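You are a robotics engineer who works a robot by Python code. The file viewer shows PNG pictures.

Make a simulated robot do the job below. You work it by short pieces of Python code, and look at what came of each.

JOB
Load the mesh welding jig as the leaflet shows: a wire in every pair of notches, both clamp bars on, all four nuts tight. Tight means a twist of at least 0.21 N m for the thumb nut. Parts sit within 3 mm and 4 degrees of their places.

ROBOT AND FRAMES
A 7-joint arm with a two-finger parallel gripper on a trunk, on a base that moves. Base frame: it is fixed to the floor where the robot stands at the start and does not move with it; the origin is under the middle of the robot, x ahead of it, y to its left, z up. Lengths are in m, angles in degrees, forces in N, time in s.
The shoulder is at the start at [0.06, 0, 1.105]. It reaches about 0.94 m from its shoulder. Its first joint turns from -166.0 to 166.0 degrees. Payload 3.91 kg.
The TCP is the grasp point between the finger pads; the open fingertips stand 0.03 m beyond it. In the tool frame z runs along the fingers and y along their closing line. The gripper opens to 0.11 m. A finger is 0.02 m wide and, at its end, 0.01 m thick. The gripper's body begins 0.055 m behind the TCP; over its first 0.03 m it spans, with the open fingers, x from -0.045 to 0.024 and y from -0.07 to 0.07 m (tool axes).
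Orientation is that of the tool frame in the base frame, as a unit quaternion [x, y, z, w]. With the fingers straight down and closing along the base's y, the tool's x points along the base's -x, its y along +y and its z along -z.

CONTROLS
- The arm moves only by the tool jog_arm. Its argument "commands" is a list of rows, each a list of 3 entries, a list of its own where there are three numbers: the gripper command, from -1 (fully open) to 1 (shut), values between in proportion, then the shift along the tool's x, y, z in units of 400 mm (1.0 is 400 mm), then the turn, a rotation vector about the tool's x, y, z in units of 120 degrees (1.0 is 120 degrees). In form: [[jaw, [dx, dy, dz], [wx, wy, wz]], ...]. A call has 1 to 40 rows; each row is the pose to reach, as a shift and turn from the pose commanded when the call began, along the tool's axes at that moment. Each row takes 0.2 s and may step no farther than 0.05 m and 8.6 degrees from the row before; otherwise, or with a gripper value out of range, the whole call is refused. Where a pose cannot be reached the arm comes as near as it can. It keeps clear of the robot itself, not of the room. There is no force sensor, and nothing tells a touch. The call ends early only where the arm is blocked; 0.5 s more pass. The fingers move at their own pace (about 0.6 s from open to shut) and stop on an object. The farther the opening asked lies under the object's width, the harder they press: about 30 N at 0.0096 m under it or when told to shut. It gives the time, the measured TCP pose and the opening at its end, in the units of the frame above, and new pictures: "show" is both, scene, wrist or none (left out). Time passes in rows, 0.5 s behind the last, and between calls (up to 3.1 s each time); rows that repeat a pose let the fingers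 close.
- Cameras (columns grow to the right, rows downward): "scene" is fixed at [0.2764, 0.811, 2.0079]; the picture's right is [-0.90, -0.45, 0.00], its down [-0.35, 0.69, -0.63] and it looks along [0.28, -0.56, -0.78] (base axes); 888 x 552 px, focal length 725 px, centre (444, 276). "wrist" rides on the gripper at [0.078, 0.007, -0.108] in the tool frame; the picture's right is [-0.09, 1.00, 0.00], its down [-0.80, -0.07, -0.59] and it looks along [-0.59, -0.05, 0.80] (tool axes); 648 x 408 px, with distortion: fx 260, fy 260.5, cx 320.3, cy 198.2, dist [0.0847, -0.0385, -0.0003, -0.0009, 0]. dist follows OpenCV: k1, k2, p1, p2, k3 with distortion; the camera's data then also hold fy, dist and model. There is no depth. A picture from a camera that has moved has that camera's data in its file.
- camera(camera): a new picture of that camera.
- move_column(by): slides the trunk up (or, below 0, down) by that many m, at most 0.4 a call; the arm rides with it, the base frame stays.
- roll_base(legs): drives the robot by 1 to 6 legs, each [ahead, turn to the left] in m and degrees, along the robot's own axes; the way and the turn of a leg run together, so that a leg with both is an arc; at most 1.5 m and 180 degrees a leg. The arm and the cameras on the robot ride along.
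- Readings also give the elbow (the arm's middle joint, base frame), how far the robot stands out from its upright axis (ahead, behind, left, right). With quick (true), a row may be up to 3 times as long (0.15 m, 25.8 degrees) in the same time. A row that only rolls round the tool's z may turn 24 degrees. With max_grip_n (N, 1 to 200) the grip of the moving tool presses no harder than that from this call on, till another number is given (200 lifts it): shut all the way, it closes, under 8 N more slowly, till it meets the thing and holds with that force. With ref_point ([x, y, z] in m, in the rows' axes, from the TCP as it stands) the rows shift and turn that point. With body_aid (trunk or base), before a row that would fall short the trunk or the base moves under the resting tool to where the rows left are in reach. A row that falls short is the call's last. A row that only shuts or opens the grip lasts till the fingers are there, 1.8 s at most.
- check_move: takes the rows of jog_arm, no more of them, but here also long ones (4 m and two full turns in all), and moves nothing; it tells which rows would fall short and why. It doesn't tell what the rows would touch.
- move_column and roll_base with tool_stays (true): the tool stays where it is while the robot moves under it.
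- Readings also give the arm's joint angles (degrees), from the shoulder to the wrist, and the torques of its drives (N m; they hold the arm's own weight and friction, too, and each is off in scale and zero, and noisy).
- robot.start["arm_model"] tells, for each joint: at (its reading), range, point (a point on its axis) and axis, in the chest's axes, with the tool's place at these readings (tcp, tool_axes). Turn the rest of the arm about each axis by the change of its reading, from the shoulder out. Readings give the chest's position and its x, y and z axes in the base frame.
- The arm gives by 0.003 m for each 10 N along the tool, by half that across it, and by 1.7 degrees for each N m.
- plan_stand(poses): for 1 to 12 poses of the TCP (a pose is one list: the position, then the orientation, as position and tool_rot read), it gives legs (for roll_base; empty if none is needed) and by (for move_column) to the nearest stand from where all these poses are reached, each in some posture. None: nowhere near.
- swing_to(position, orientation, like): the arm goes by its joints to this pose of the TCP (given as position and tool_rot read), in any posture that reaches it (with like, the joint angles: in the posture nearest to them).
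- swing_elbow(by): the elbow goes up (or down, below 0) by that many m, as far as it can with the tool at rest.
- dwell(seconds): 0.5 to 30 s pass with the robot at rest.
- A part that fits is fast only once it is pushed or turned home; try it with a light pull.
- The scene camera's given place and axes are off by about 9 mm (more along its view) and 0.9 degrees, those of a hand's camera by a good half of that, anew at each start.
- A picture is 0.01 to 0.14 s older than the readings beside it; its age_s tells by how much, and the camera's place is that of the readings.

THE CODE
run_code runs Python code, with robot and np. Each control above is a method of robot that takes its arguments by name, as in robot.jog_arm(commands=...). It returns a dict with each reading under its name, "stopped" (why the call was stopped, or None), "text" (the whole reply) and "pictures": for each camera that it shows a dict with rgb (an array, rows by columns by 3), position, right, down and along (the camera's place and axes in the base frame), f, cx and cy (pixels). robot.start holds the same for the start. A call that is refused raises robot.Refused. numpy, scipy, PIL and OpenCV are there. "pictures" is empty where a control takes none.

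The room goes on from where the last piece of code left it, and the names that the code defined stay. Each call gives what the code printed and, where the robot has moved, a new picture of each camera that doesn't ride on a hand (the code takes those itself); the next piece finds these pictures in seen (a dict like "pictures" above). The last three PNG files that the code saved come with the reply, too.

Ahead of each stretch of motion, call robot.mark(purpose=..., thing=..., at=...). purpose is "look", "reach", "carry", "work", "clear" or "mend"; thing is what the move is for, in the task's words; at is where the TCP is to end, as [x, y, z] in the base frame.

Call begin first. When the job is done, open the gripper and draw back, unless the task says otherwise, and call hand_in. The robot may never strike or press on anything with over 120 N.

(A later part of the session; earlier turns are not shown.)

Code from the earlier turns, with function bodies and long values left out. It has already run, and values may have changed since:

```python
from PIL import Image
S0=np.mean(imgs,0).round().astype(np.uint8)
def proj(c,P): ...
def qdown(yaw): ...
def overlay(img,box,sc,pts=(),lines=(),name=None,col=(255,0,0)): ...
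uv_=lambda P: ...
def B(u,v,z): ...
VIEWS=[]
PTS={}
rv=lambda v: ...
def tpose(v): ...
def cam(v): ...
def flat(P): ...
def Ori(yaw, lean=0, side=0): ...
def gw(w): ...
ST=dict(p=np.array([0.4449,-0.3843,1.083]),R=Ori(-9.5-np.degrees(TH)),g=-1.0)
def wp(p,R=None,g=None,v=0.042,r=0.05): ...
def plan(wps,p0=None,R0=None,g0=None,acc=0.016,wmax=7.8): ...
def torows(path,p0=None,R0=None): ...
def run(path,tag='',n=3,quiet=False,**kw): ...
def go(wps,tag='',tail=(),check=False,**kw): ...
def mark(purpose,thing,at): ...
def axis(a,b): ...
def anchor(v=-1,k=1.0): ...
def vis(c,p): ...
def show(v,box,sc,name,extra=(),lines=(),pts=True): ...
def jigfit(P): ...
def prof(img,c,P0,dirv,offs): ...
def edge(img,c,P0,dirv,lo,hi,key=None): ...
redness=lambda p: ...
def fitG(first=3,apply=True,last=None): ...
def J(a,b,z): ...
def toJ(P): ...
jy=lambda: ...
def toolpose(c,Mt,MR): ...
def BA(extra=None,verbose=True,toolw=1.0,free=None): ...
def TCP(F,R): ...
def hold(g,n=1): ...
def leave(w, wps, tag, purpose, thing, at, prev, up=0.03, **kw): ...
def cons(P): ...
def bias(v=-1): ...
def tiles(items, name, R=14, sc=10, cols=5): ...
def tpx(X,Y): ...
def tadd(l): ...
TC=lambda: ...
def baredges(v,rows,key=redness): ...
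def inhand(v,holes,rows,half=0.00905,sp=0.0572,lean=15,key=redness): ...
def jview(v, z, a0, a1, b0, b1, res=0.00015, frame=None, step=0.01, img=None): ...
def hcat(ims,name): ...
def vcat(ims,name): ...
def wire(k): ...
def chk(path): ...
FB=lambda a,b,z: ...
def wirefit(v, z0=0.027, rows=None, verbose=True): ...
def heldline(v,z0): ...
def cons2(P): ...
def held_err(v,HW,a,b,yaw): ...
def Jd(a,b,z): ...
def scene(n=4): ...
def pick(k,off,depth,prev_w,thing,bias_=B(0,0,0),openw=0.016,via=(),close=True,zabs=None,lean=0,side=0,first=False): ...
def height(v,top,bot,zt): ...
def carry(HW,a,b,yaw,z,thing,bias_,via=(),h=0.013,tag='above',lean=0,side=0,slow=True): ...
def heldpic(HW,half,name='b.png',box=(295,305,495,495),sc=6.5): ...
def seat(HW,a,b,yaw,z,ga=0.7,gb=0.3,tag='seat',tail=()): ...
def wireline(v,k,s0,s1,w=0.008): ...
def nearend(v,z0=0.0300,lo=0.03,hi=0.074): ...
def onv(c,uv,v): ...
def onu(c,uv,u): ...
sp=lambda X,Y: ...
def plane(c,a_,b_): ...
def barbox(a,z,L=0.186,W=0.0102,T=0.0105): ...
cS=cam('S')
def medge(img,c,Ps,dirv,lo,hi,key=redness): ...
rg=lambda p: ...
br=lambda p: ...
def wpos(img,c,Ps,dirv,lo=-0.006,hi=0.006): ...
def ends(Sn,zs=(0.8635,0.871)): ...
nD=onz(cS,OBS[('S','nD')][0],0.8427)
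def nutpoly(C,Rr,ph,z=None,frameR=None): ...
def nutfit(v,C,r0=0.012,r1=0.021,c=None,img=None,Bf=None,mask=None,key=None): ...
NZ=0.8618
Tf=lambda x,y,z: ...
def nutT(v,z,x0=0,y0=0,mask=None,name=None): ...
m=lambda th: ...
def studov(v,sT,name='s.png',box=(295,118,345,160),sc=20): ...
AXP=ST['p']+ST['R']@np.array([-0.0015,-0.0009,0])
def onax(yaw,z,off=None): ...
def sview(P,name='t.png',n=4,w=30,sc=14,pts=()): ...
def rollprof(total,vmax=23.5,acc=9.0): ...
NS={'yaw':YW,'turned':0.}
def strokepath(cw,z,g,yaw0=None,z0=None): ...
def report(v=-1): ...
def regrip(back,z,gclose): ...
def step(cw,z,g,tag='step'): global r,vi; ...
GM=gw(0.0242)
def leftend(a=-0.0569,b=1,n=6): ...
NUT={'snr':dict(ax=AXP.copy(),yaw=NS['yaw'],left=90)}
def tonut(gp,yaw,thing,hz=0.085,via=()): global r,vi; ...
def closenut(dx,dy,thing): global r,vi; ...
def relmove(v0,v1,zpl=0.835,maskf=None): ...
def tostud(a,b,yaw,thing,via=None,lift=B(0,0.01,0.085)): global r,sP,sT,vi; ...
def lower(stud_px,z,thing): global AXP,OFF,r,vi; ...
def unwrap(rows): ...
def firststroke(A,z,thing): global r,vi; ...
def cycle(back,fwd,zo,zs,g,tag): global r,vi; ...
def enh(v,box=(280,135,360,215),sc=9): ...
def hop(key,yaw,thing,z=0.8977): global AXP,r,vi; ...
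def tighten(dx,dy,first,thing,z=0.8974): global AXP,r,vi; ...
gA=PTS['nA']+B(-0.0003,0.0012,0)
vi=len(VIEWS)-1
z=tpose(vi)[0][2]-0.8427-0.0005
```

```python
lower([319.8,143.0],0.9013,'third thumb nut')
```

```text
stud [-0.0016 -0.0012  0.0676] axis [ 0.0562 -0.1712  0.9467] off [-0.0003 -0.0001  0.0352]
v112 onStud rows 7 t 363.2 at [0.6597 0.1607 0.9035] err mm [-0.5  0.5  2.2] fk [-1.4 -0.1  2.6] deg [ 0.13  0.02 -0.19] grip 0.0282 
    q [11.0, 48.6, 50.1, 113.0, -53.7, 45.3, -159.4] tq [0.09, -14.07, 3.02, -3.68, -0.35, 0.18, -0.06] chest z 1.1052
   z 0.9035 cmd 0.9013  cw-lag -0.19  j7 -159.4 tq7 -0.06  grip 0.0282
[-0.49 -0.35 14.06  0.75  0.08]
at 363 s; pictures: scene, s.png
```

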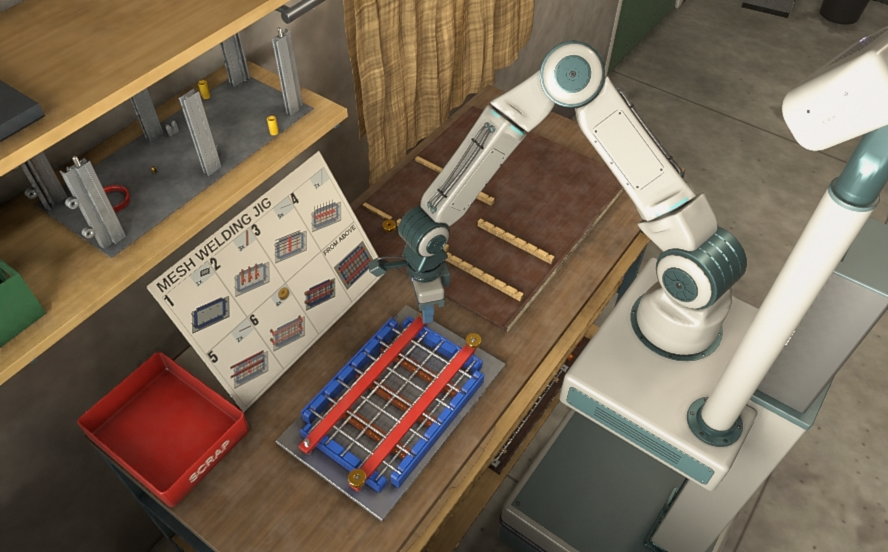

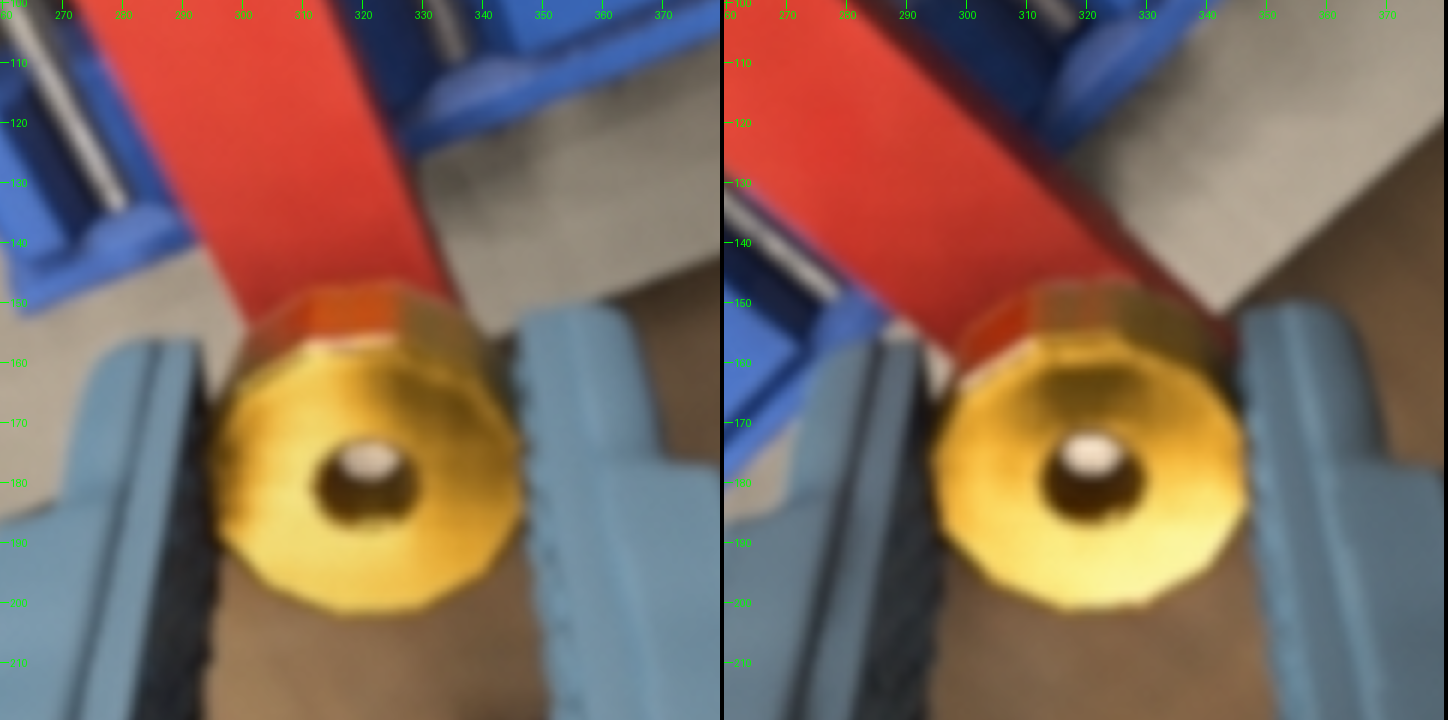

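```python
firststroke(360,0.9004,'third thumb nut')
tq,x=cycle(360,360,0.9014,0.9002,GM,'turn2')
hcat([overlay(VIEWS[v]['rgb'],(260,100,380,220),6) for v in (82,vi)],'s.png')
```

```text
ref_point ok None [-54.7, 42.0, -35.3, 112.9, 39.5, 37.8, 123.4] [0.22, -14.99, -5.13, -4.79, -0.02, 0.07, -0.12] [0.1 0.5 1.9]
   z 0.9023 cmd 0.9004  cw-lag -0.23  j7 123.4 tq7 -0.12  grip 0.0282
[-0.5  -0.35 14.09  0.19  0.09]
v114 turn2 rows 39 t 375.9 at [0.6599 0.1607 0.9004] err mm [0.  0.7 0.2] fk [-1.6  0.1  0.1] deg [ 0.09 -0.01 -0.14] grip 0.0285 
    q [-54.1, 41.9, -34.4, 113.1, 39.0, 37.0, 123.7] tq [0.03, -15.83, -5.3, -4.87, 0.02, 0.21, -0.11] chest z 1.1052
   z 0.9004 cmd 0.9002  cw-lag -0.14  j7 123.7 tq7 -0.11  grip 0.0285
    {'yaw': -130.0, 'turned': 720} [-0.11 -0.31 14.03  0.38  0.07]
at 376 s; pictures: scene, s.png
```

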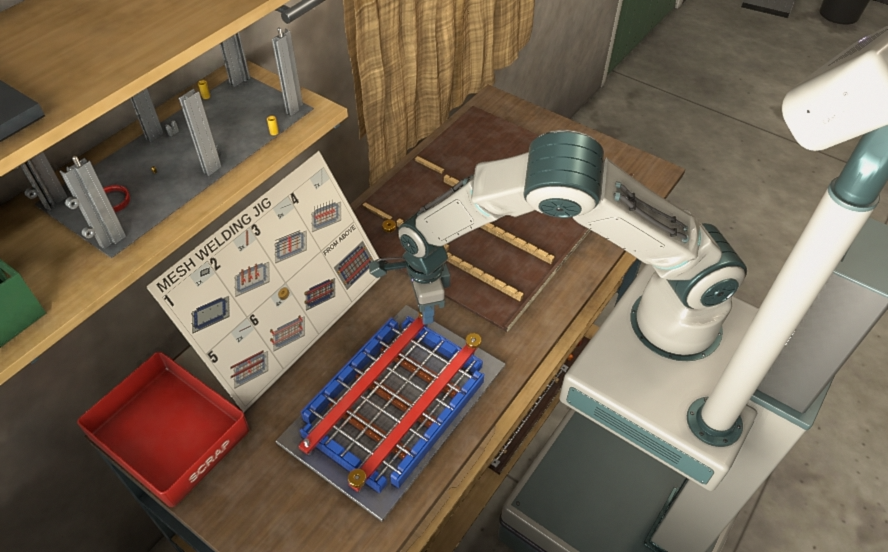

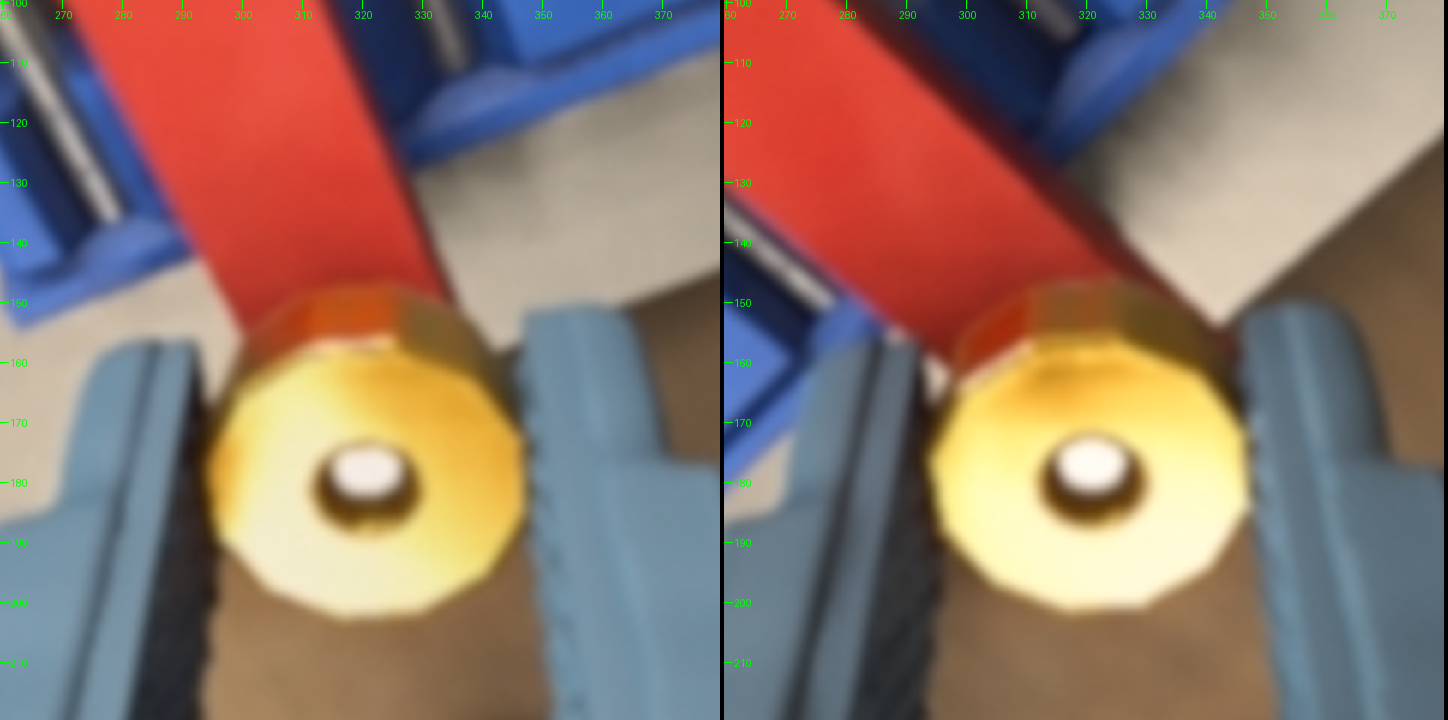

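```python
tq,x=cycle(360,360,0.9000,0.8989,GM,'turn3')
if tq<0.03 and abs(x[3])<4:
    tq,x=cycle(360,360,0.8988,0.8977,GM,'turn4')
hcat([overlay(VIEWS[v]['rgb'],(260,100,380,220),6) for v in (88,vi)],'s.png')
Sn=leftend(0.0569,n=10)
NUT['sfr']=dict(ax=AXP.copy(),yaw=NS['yaw'])
```

```text
v115 turn3 rows 39 t 385.1 at [0.6602 0.1599 0.8987] err mm [ 0.3 -0.1 -0.2] fk [-1.6 -0.7  0.2] deg [ 0.05  0.   -0.16] grip 0.0286 
    q [-54.1, 42.1, -34.5, 113.1, 39.2, 37.0, 123.5] tq [0.46, -16.02, -5.18, -4.56, -0.09, -0.03, -0.1] chest z 1.1051
   z 0.8987 cmd 0.8989  cw-lag -0.16  j7 123.5 tq7 -0.10  grip 0.0286
    {'yaw': -130.0, 'turned': 1080} [ 0.14 -0.32 14.06  0.66  0.07]
v116 turn4 rows 39 t 394.2 at [0.66   0.1607 0.8981] err mm [0.1 0.7 0.4] fk [-0.1  0.6  0.7] deg [ 0.05  0.01 -0.2 ] grip 0.0286 
    q [-54.3, 42.2, -34.6, 113.1, 39.4, 37.0, 123.5] tq [0.28, -16.14, -4.78, -5.13, 0.05, 0.2, -0.08] chest z 1.1049
   z 0.8981 cmd 0.8977  cw-lag -0.20  j7 123.5 tq7 -0.08  grip 0.0286
    {'yaw': -130.0, 'turned': 1440} [-0.08 -0.33 14.05 -0.18  0.07]
far edge 10.50 end 183.73 182.35 -> lift ~0.2 mm
at 394 s; pictures: scene, s.png
```

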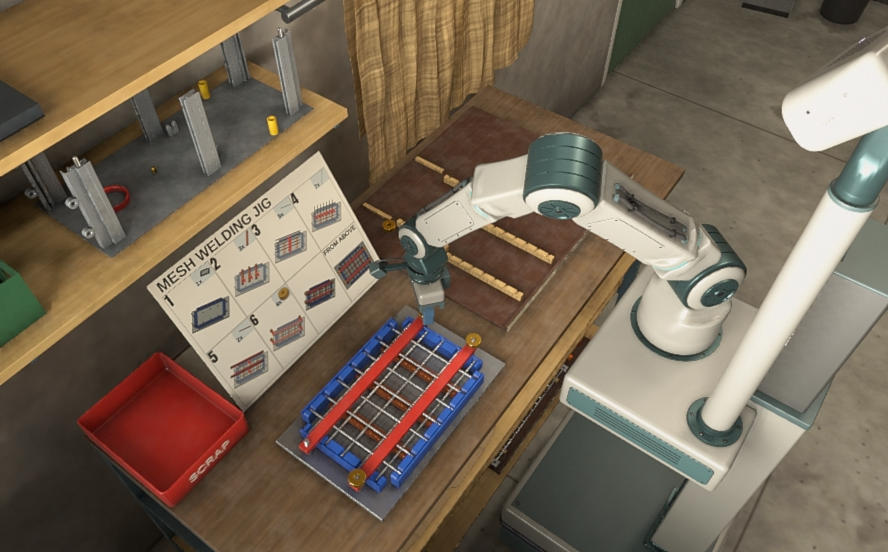

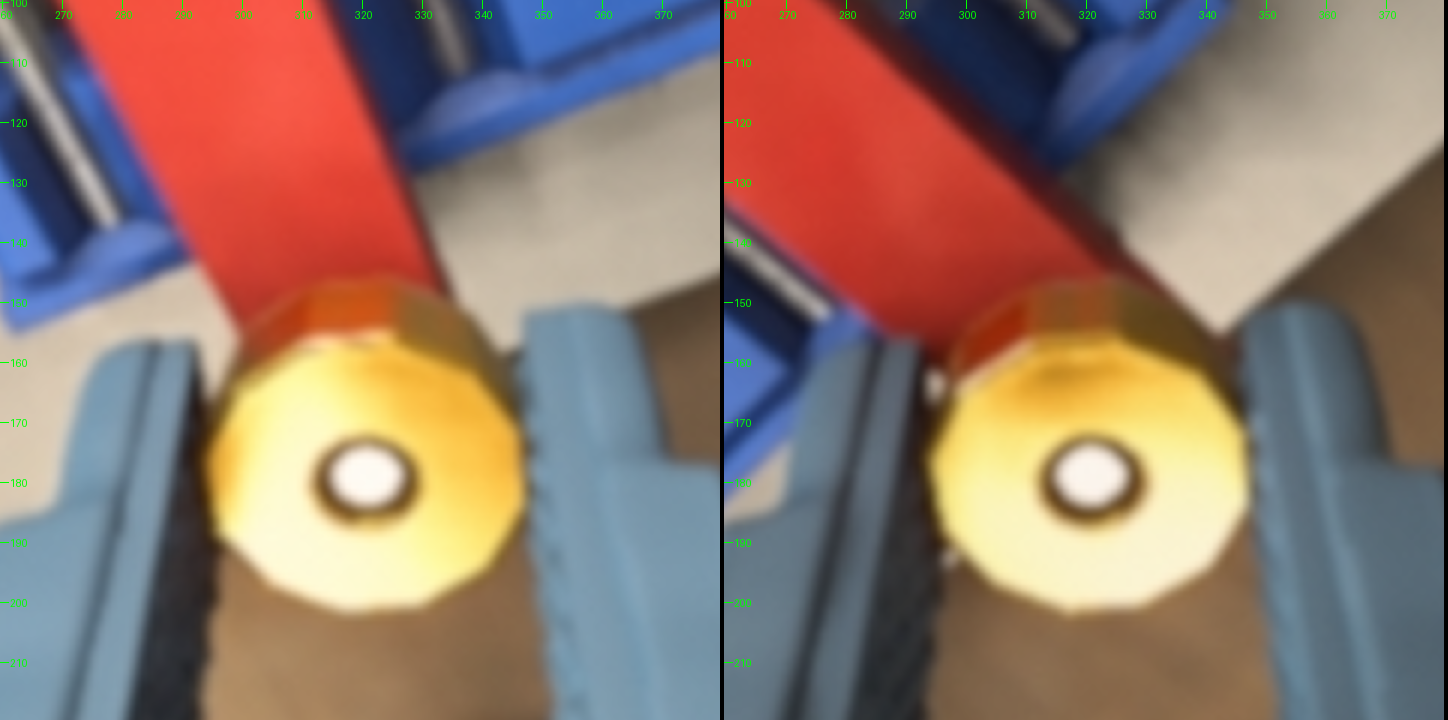

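```python
ims=[jview('S',0.8427,0.83,0.94,-0.06,0.04,res=0.0002,frame=FB,img=S0),jview('S',0.835,0.83,0.94,-0.06,0.04,res=0.0002,frame=FB,img=Sn),jview(68,0.8427,0.78,0.94,-0.06,0.04,res=0.0003,frame=FB)]
hcat(ims,'s.png')
# which wrist views saw the rack's far end / stick / shelf corner?
for nm,P in (('rack',B(0.865,-0.025,0.8427)),('stick',B(0.905,-0.031,0.835)),('shelf',B(0.92,0.045,1.15)),('nD',nD)):
    l=[]
    for v in range(0,len(VIEWS)):
        c=cam(v)
        if vis(c,P):
            uv=proj(c,P)
            if 3<uv[0]<645 and 3<uv[1]<262: l.append((v,np.round(uv).tolist()))
    print(nm,l)
overlay(Sn,(240,40,420,240),5,name='t.png',pts=[proj(cS,B(0.92,0.045,1.17)),proj(cS,B(0.92,0.045,1.145)),proj(cS,B(0.964,0.0926,1.085))])
```

```text
rack [(59, [481.0, 259.0]), (60, [481.0, 259.0])]
stick [(39, [79.0, 257.0]), (40, [79.0, 257.0]), (59, [416.0, 245.0]), (60, [416.0, 245.0])]
shelf []
nD []
at 394 s; pictures: s.png, t.png
```

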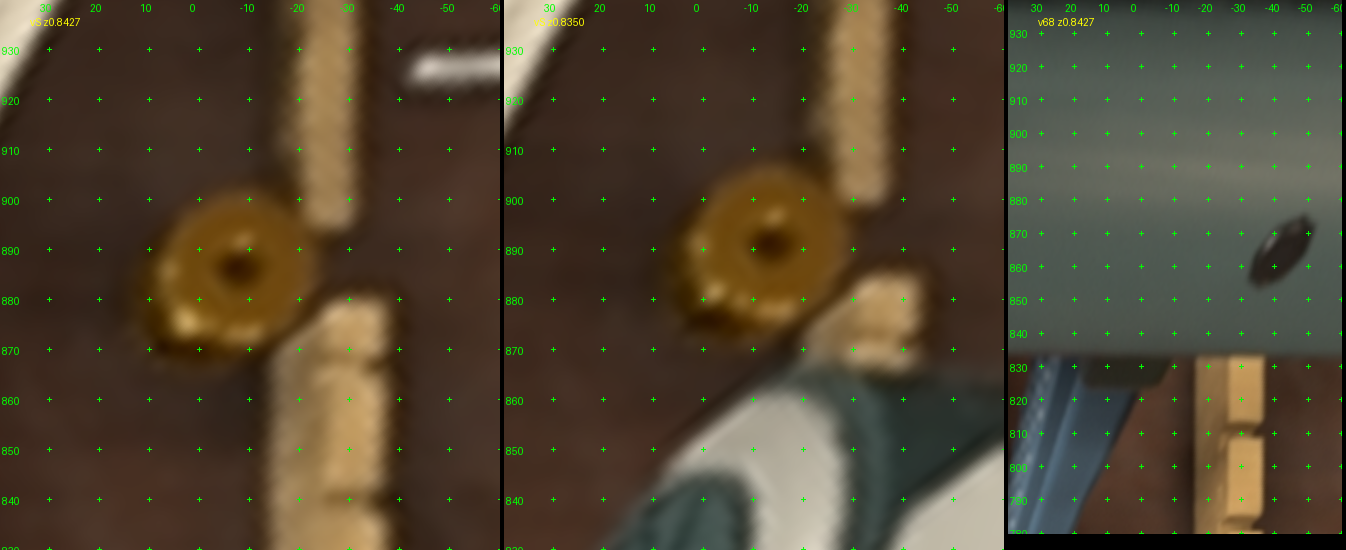

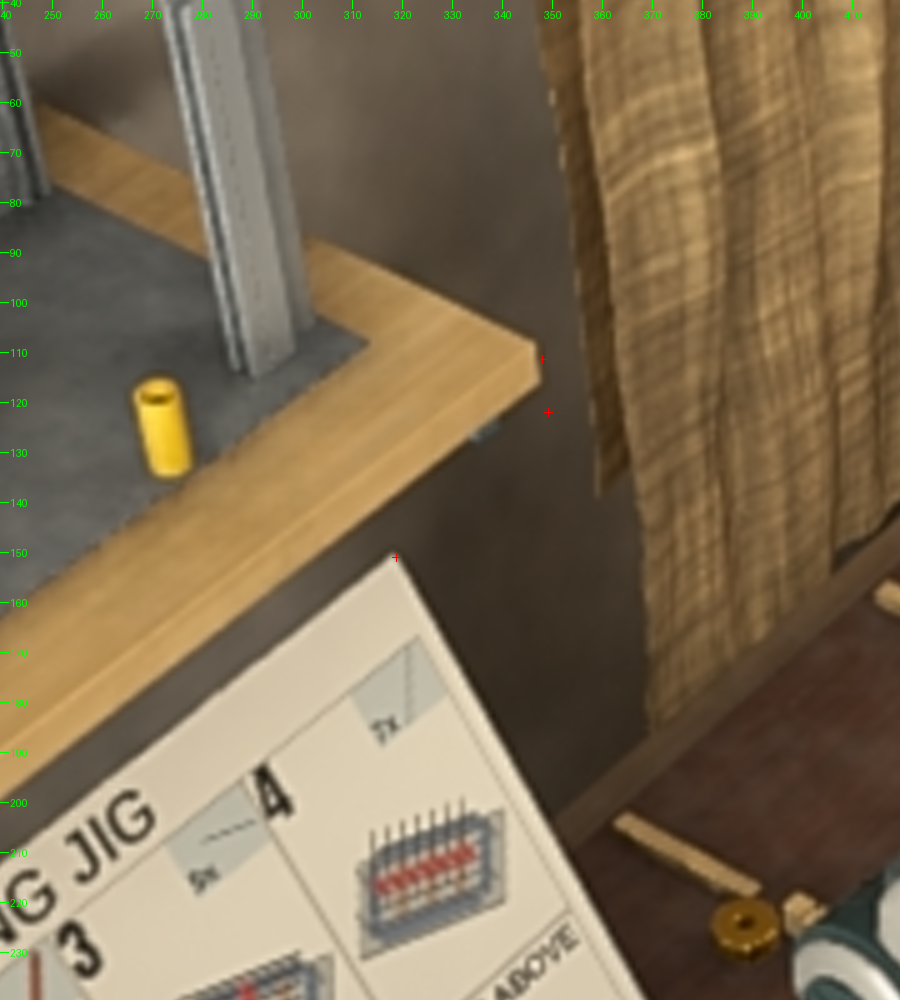

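```python
p0=ST['p'].copy(); gD=B(0.8862,-0.0076,0.8615); RD=Ori(90)
pre=[(p0,ST['R'],gw(0.042))]
wps=[wp(p0+[0,0,0.018],Ori(-126),g=gw(0.042),v=0.016,r=0.006),wp(p0+B(0.012,-0.02,0.048),Ori(-95),r=0.03),wp(B(0.745,0.03,0.94),Ori(10),g=gw(0.040),r=0.05),wp(B(0.845,-0.010,0.908),Ori(84),r=0.03),wp(gD+[0,0,0.026],RD,v=0.02)]
path=pre+plan(wps,g0=gw(0.042)); print(len(path))
# clearance of the hand's outline from the leaflet
def leafdist(P):
    u,v,z=uv_(P); t=np.clip(((u-0.815)*0.149+(z-0.825)*0.26)/(0.149**2+0.26**2),0,1)
    return np.linalg.norm([u-0.815-0.149*t,max(0.0926-v,0),z-0.825-0.26*t])
HP=[np.array(x) for x in ([0.13,0.03,-0.1],[0.13,-0.03,-0.1],[0.13,0,-0.14],[-0.045,0.07,-0.06],[-0.045,-0.07,-0.06],[0.03,0.07,-0.06],[0.03,-0.07,-0.06],[-0.045,0.07,-0.12],[-0.045,-0.07,-0.12])]
print(np.round([min(leafdist(p+R@h) for h in HP) for p,R,_ in path],3))
def chk2(path):
    # step through in pieces so that no check row wraps
    rows=torows(path); prev=0; out=[]
    for g,d,w in rows:
        w=np.array(w)*120
        if abs(w[2]-prev)>180: w=w*(1-360/np.linalg.norm(w))
        prev=w[2]; out.append([g,d,[float(x) for x in w/120]])
    t=robot.check_move(commands=out[:40])['text']; print(t[:300]); return 'every row' in t
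ok=chk2(path)
```

```text
35
[0.128 0.133 0.142 0.145 0.145 0.147 0.147 0.148 0.141 0.133 0.126 0.12  0.115 0.112 0.11  0.109 0.109 0.11  0.111 0.113 0.115 0.116 0.116 0.116
 0.112 0.102 0.093 0.085 0.077 0.07  0.065 0.062 0.061 0.062 0.064]
every row is in reach
at 394 s; pictures: scene
```

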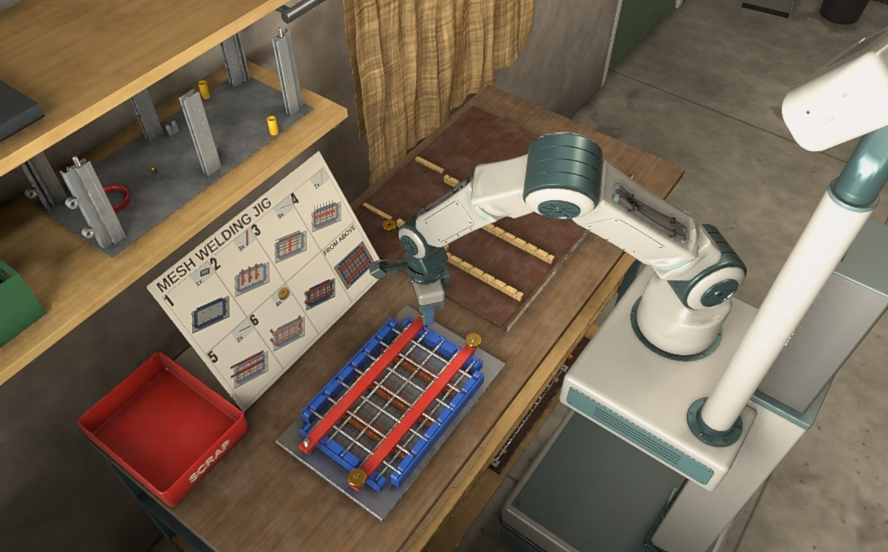

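```python
mark('reach','fourth thumb nut',gD)
r=run(path,'overNutD'); vi=len(VIEWS)-1
z=tpose(vi)[0][2]-0.8427; print(z,nutT(vi,z,name='s.png'))
hcat([Image.fromarray(VIEWS[vi]['rgb'][:290]).resize((972,435),Image.LANCZOS),jview(vi,0.8427,0.84,0.93,-0.05,0.03,res=0.0002,frame=FB)],'t.png')
```

```text
v117 overNutD rows 35 t 401.8 at [ 0.8871 -0.0081  0.8883] err mm [ 0.9 -0.5  0.8] fk [ 1.3 -0.1  1.1] deg [0.02 0.21 0.02] grip 0.0395 
    q [3.7, 59.2, 14.7, 68.4, -15.6, 54.5, -77.5] tq [0.12, -23.46, 0.87, -6.45, -0.18, 0.07, -0.1] chest z 1.1053
0.045599022377316945 [-1.82  0.05 14.73 -2.85  0.12]
at 402 s; pictures: scene, s.png, t.png
```

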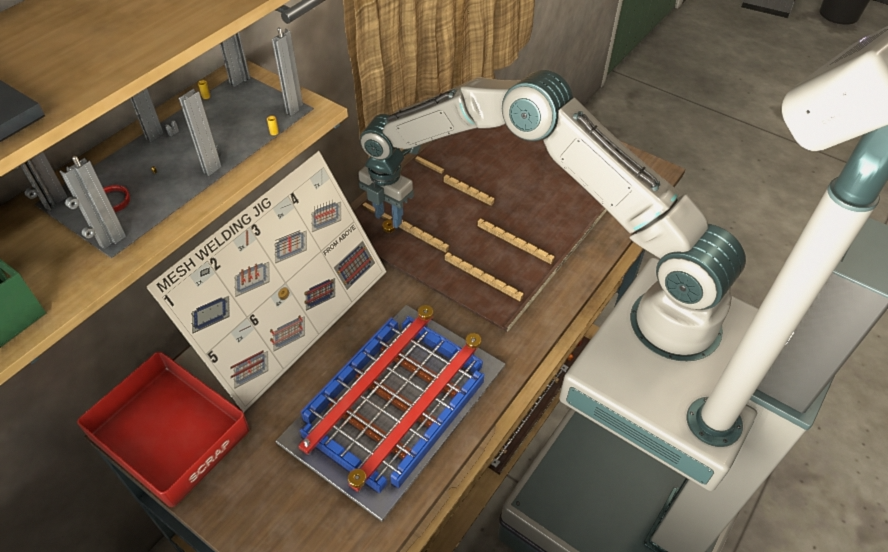

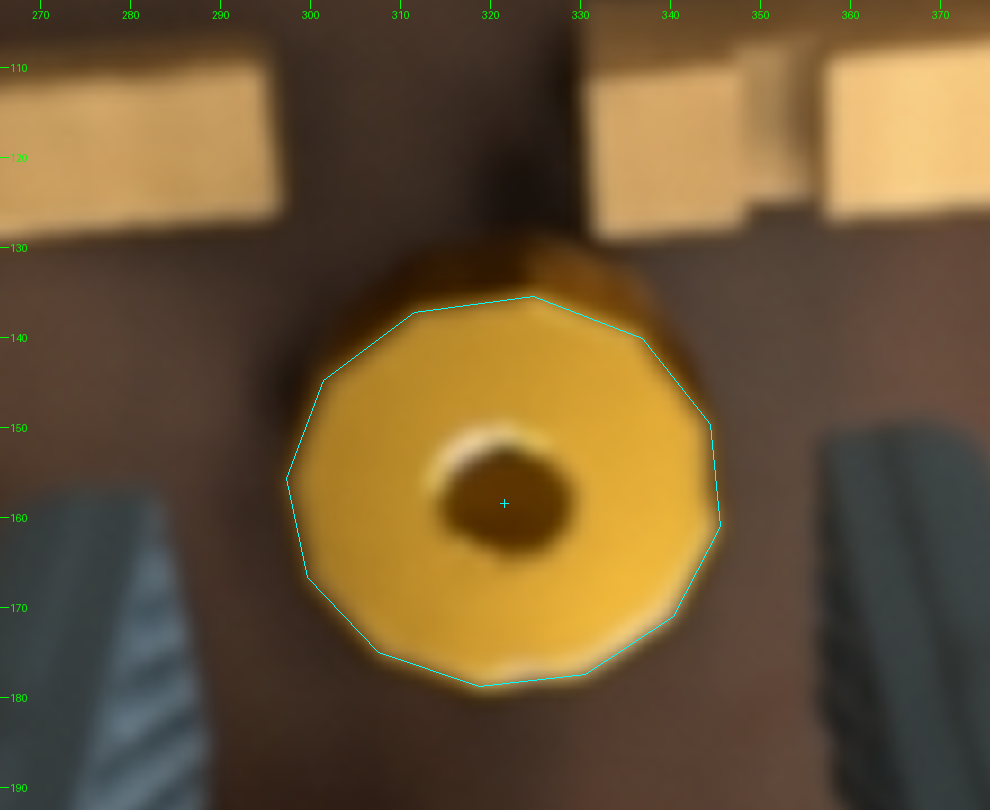

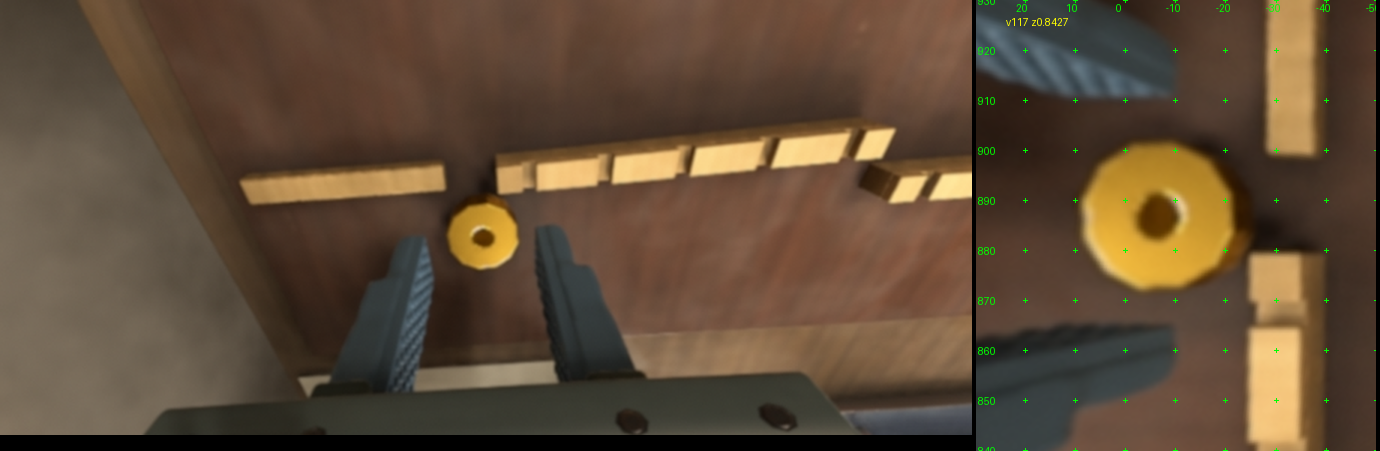

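```python
t=ST['p']+ST['R']@np.array([-0.0012,0.0004,0]); t[2]=0.8612; RD=Ori(93.5)
mark('reach','fourth thumb nut',t)
r=go([wp(t+[0,0,0.016],RD,v=0.012,r=0.003),wp(t,RD,v=0.01)],'closeNutD',tail=[ST['g'],1.0]); vi=len(VIEWS)-1
z=tpose(vi)[0][2]-0.8427-0.0005; print(z,nutT(vi,z,mask=m,name='s.png'))
```

```text
v118 closeNutD rows 6 t 403.3 at [ 0.8865 -0.0065  0.8621] err mm [ 0.7 -0.1  0.9] fk [ 1.  -0.4  0.7] deg [ 0.12 -0.01 -0.01] grip 0.0282 
    q [3.9, 61.6, 15.1, 68.5, -16.8, 52.0, -80.2] tq [0.41, -23.68, 0.76, -6.92, -0.15, 0.1, -0.14] chest z 1.1053
0.018923986937407433 [-0.24 -0.28 14.59  0.28  0.1 ]
at 403 s; pictures: scene, s.png
```

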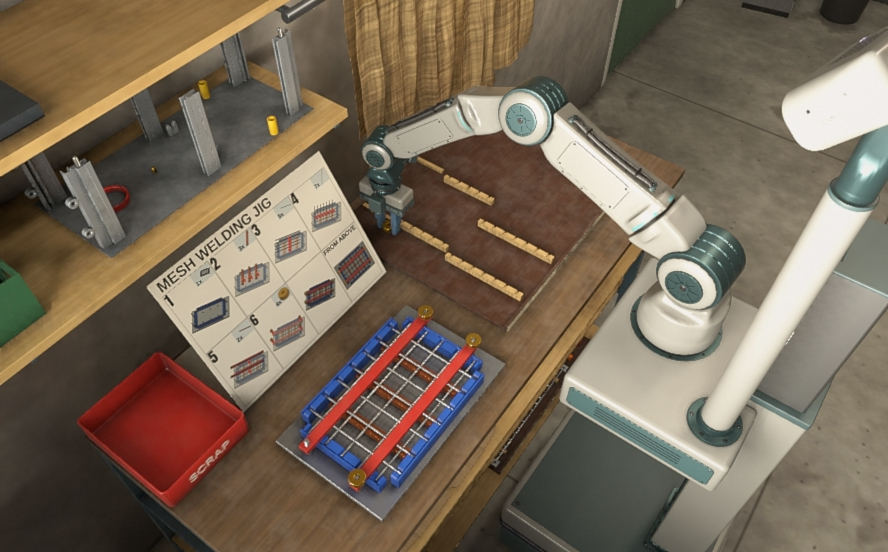

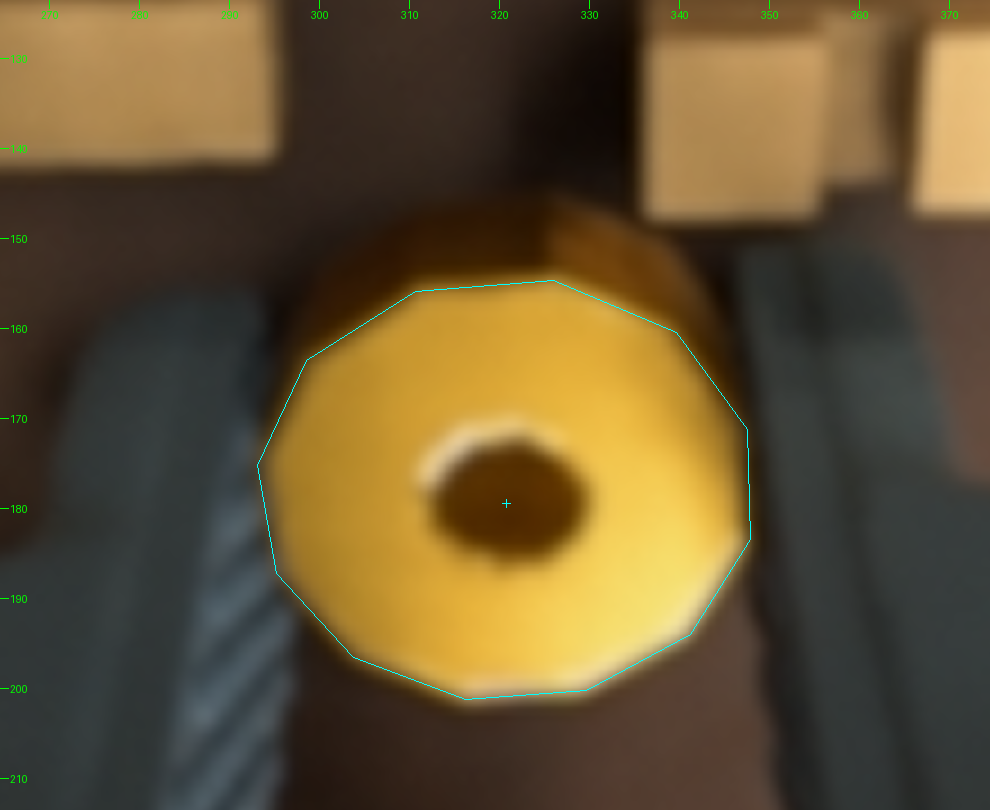

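```python
HN=np.array([-0.0002,-0.0003,0.0351])
g=ST['p'].copy(); Rn=Ori(232.); sP=J(0.0569,0.171,0.8785); t=sP+[0,0,0.033]-Rn@HN
wps=[wp(g+[0,0,0.014],v=0.010,r=0.005),wp(g+B(-0.008,0,0.034),r=0.02),wp(B(0.735,0.015,0.955),Ori(112),r=0.08),wp(B(0.665,0.24,0.985),Ori(178),r=0.12),wp(t+[0,0,0.022]+B(0.0,-0.02,0),Rn,r=0.04),wp(t,Rn,v=0.014)]
path=plan(wps); print(len(path)); print(np.round([min(leafdist(p+R@h) for h in HP) for p,R,_ in path],3))
if chk2(path):
    mark('carry','fourth thumb nut',t-[0,0,0.044])
    r=run(path,'overStud'); print([l for l in r['text'].split('\n') if 'allow' in l])
    vi=len(VIEWS)-1; p,R=tpose(vi); sT=R.T@(sP-p); print('stud by readings',sT); NS.update(yaw=232.,turned=0)
    print(nutT(vi,HN[2]-0.0163,mask=m)); studov(vi,sT,box=(290,112,350,165),sc=18)
```

```text
27
[0.063 0.059 0.051 0.044 0.042 0.075 0.107 0.109 0.116 0.128 0.117 0.116 0.12  0.125 0.131 0.138 0.139 0.141 0.143 0.145 0.15  0.156 0.161 0.162
 0.159 0.155 0.152]
every row is in reach
v119 overStud rows 27 t 409.2 at [0.662  0.5021 0.948 ] err mm [-0.9 -0.1  1.4] fk [ 0.2 -0.3  1.6] deg [ 0.11  0.06 -0.03] grip 0.0282 
    q [-36.1, 68.5, 45.8, 50.4, -43.7, 74.4, -161.5] tq [0.3, -25.08, 3.97, -5.76, -0.18, 0.0, -0.09] chest z 1.1053
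["joints allow a turn about the tool's z of: [360.0, -10.0]"]
stud by readings [0.0003 0.0005 0.0695]
[ 0.73 -0.38 14.43  1.05  0.16]
at 409 s; pictures: scene, s.png
```

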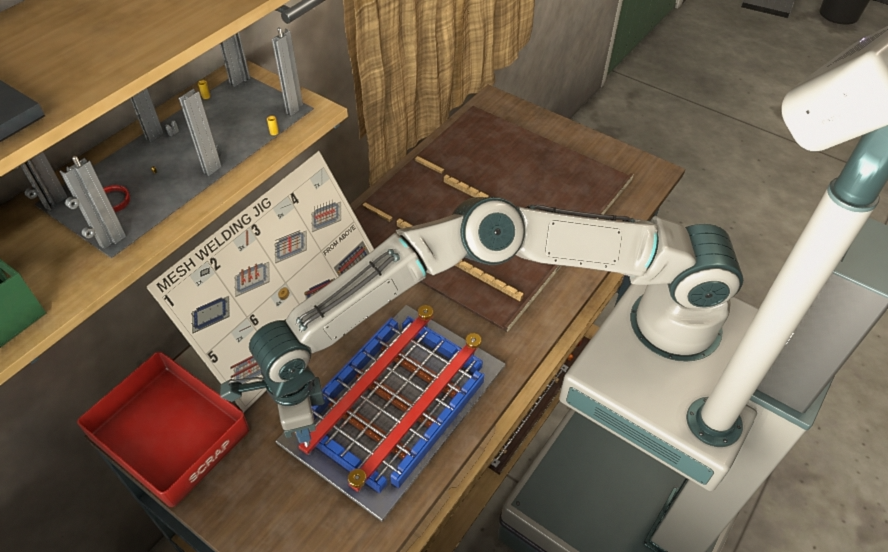

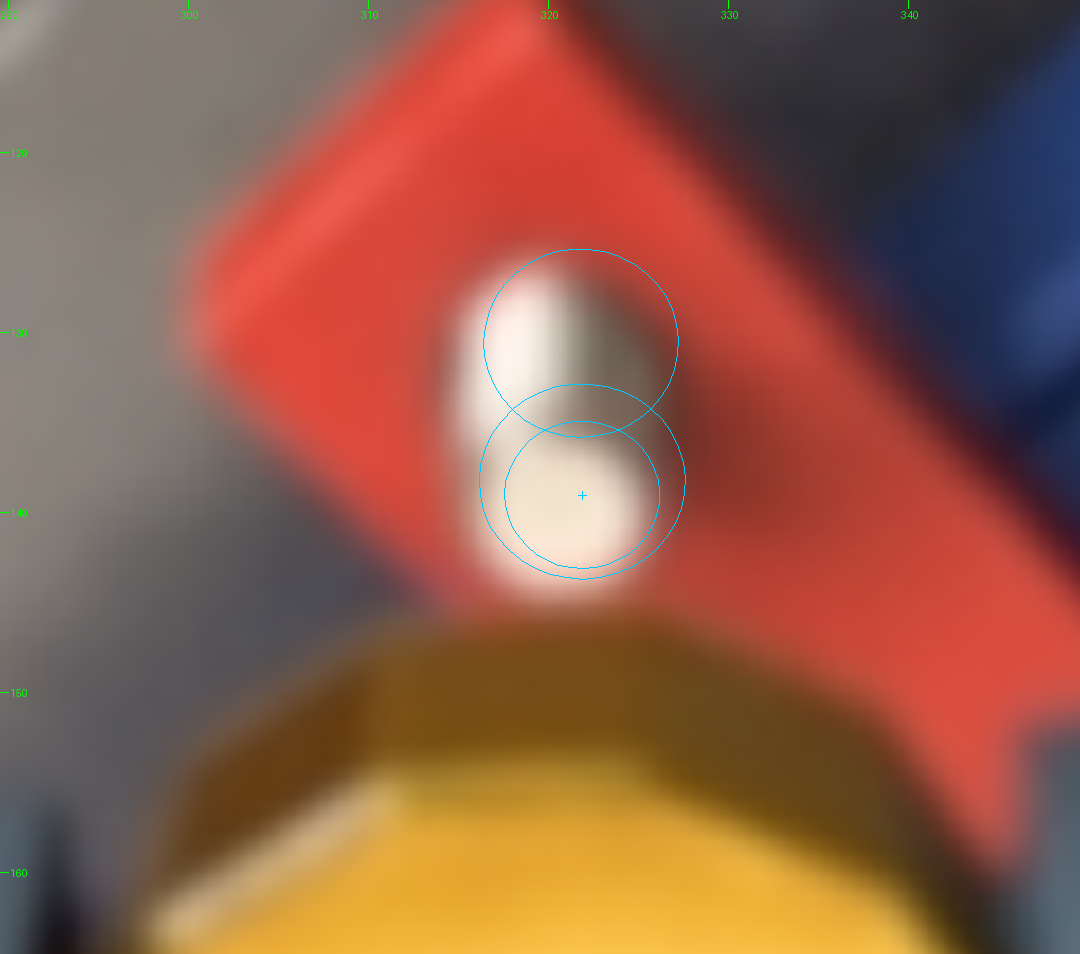

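```python
HN=np.array([0.0001,-0.0003,0.0352])
lower([320.75,140.1],0.9003,'fourth thumb nut')
for A in (360,375,390):
    print(A,robot.check_move(commands=unwrap(torows(strokepath(A,0.8995,1.0))))['text'][:150])
```

```text
stud [-0.0003 -0.0004  0.0695] axis [0.0572 0.171  0.9466] off [0.0004 0.0001 0.0352]
v120 onStud rows 7 t 410.8 at [0.6621 0.5017 0.9032] err mm [-0.3 -0.2  2.9] fk [ 0.4 -0.4  3.3] deg [ 0.05 -0.05  0.08] grip 0.0282 
    q [-36.4, 71.7, 44.3, 51.1, -44.7, 70.6, -161.1] tq [0.83, -22.36, 3.01, -4.4, -0.21, -0.3, -0.06] chest z 1.1054
   z 0.9032 cmd 0.9003  cw-lag 0.08  j7 -161.1 tq7 -0.06  grip 0.0282
[ 0.02 -0.42 14.17 -0.38  0.12]
360 every row is in reach
375 every row is in reach
390 would fall short: row 18, 19 (row 18: joint 7 at its end (1 is at the shoulder); short by 0.0 m and 4.0 degrees; another posture of the arm reaches th
at 411 s; pictures: scene, s.png
```

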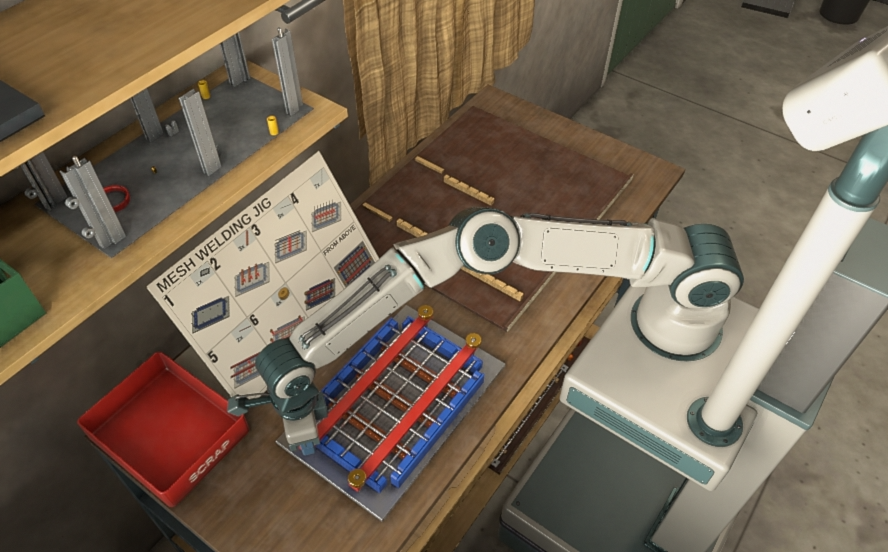

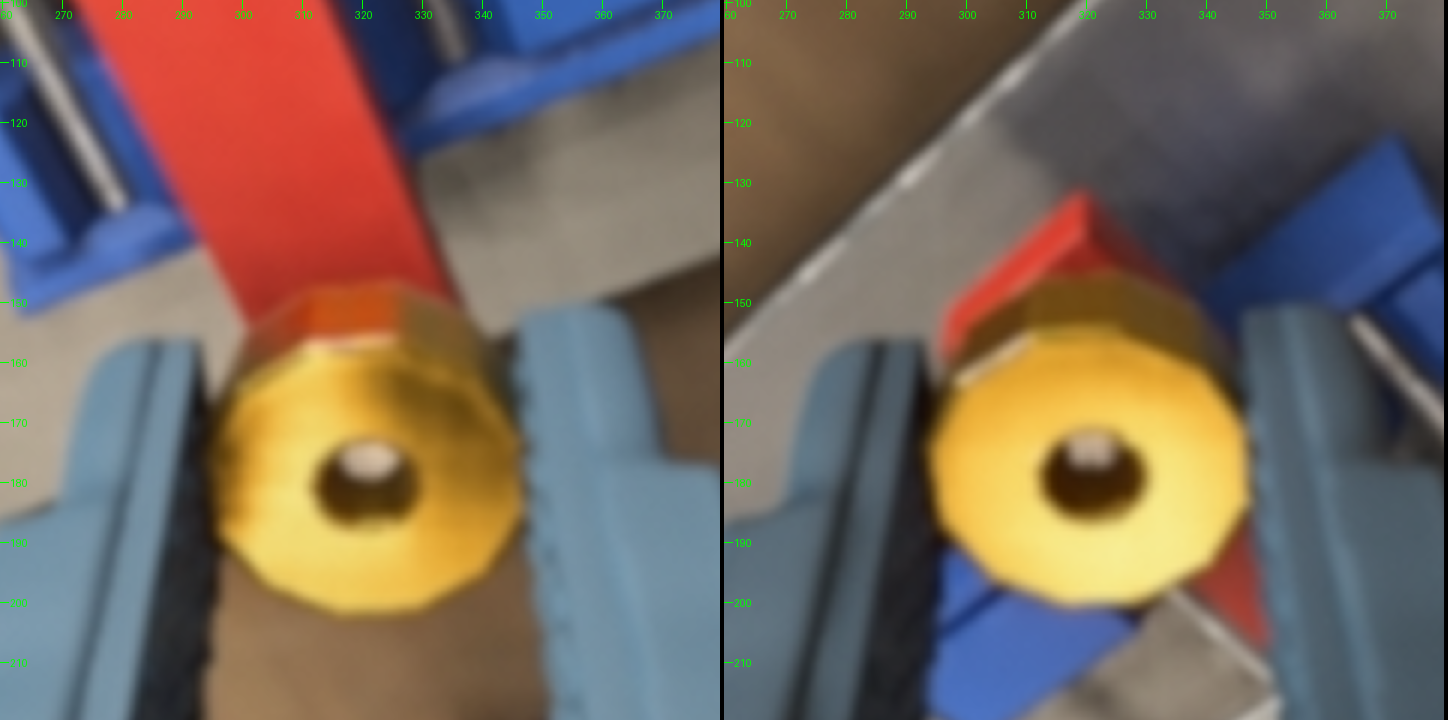

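```python
firststroke(360,0.8994,'fourth thumb nut')
tq,x=cycle(360,360,0.9006,0.8994,GM,'turn2')
hcat([overlay(VIEWS[v]['rgb'],(260,100,380,220),6) for v in (82,vi)],'s.png')
```

```text
ref_point ok None [-61.0, 66.7, -19.3, 50.8, 19.7, 65.1, 171.9] [1.26, -24.05, -4.69, -7.31, -0.21, -1.04, -0.07] [-0.3  0.2  2.8]
   z 0.9022 cmd 0.8994  cw-lag -0.01  j7 171.9 tq7 -0.07  grip 0.0282
[ 0.06 -0.39 14.12 -0.12  0.11]
v122 turn2 rows 39 t 423.5 at [0.6629 0.503  0.9002] err mm [0.1 0.8 0.8] fk [-0.5  0.1 -0.2] deg [-0.03  0.07  0.12] grip 0.0285 
    q [-61.2, 66.9, -19.8, 50.6, 20.1, 65.2, 171.7] tq [1.68, -26.28, -4.75, -7.51, -0.4, -0.08, -0.13] chest z 1.1027
   z 0.9002 cmd 0.8994  cw-lag 0.12  j7 171.7 tq7 -0.13  grip 0.0285
    {'yaw': -128.0, 'turned': 720} [-1.4  -0.43 14.19  0.23  0.15]
at 423 s; pictures: scene, s.png
```

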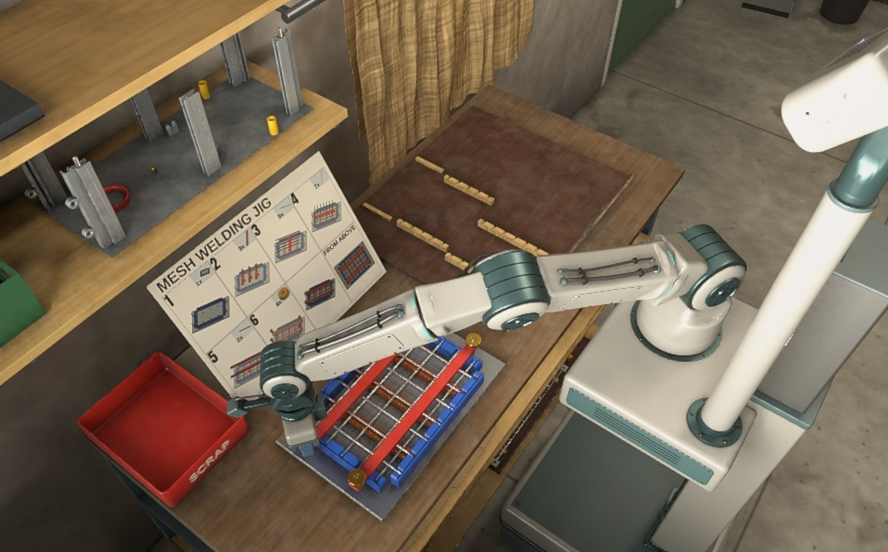

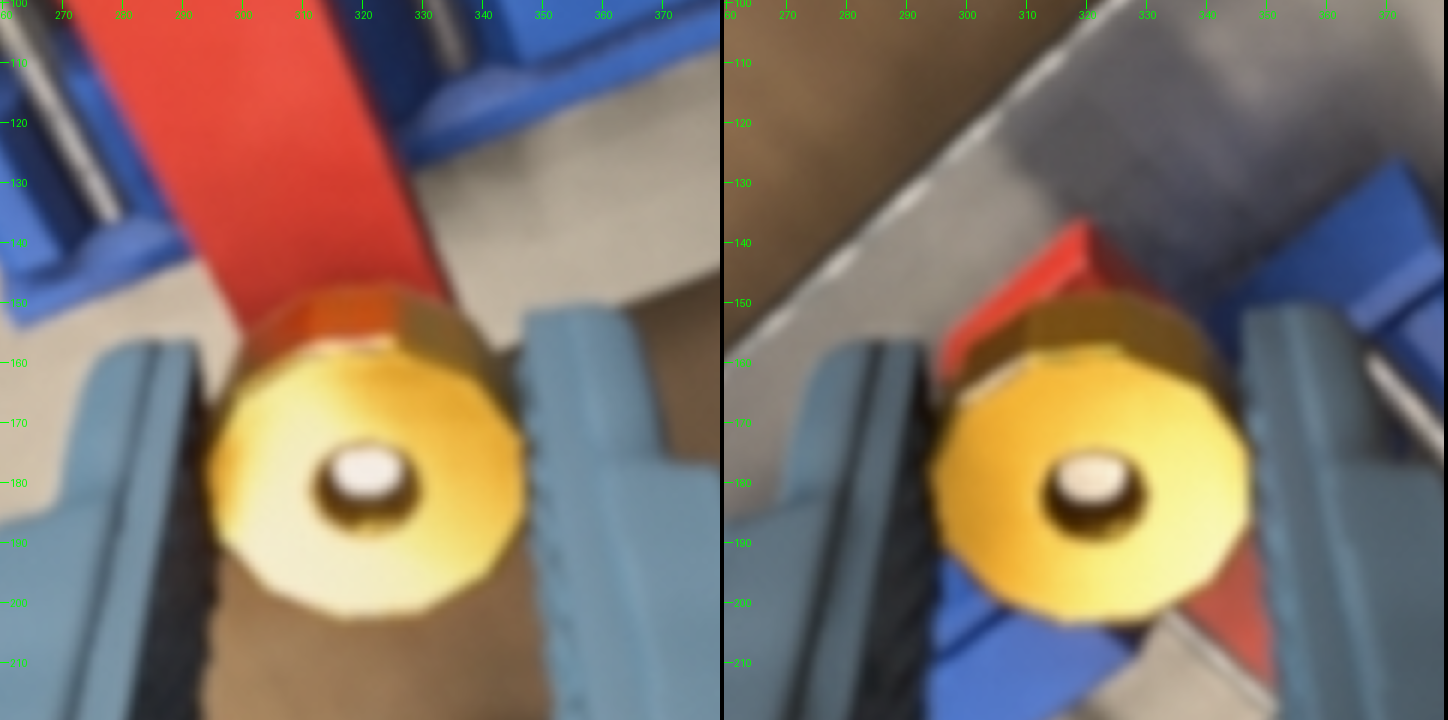

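```python
tq,x=cycle(360,330,0.9001,0.8990,GM,'turn3')
if tq<0.03 and abs(x[3])<4:
    tq,x=cycle(330,330,0.8990,0.8979,GM,'turn4')
hcat([overlay(VIEWS[v]['rgb'],(260,100,380,220),6) for v in (88,vi)],'s.png')
```

```text
v123 turn3 rows 37 t 432.1 at [0.6623 0.5022 0.8995] err mm [-0.5 -0.   0.5] fk [-1.9  0.4  0.3] deg [-0.04  0.05 -0.12] grip 0.0286 
    q [-58.6, 66.3, -13.0, 50.8, 13.3, 64.1, 144.9] tq [0.23, -27.24, -3.33, -9.94, 0.13, -0.76, -0.11] chest z 1.1051
   z 0.8995 cmd 0.8990  cw-lag -0.12  j7 144.9 tq7 -0.11  grip 0.0286
    {'yaw': -98.0, 'turned': 1050} [-0.33 -0.44 14.13  0.2   0.13]
v124 turn4 rows 35 t 440.3 at [0.6628 0.5029 0.8984] err mm [0.  0.7 0.5] fk [-1.3  0.5  0.7] deg [-0.09  0.09 -0.21] grip 0.0286 
    q [-58.7, 66.7, -13.5, 50.4, 13.8, 64.3, 144.8] tq [1.39, -26.69, -4.15, -7.87, -0.32, -0.28, -0.11] chest z 1.1067
   z 0.8984 cmd 0.8979  cw-lag -0.21  j7 144.8 tq7 -0.11  grip 0.0286
    {'yaw': -98.0, 'turned': 1380} [-1.17 -0.45 14.14  0.03  0.11]
at 440 s; pictures: scene, s.png
```

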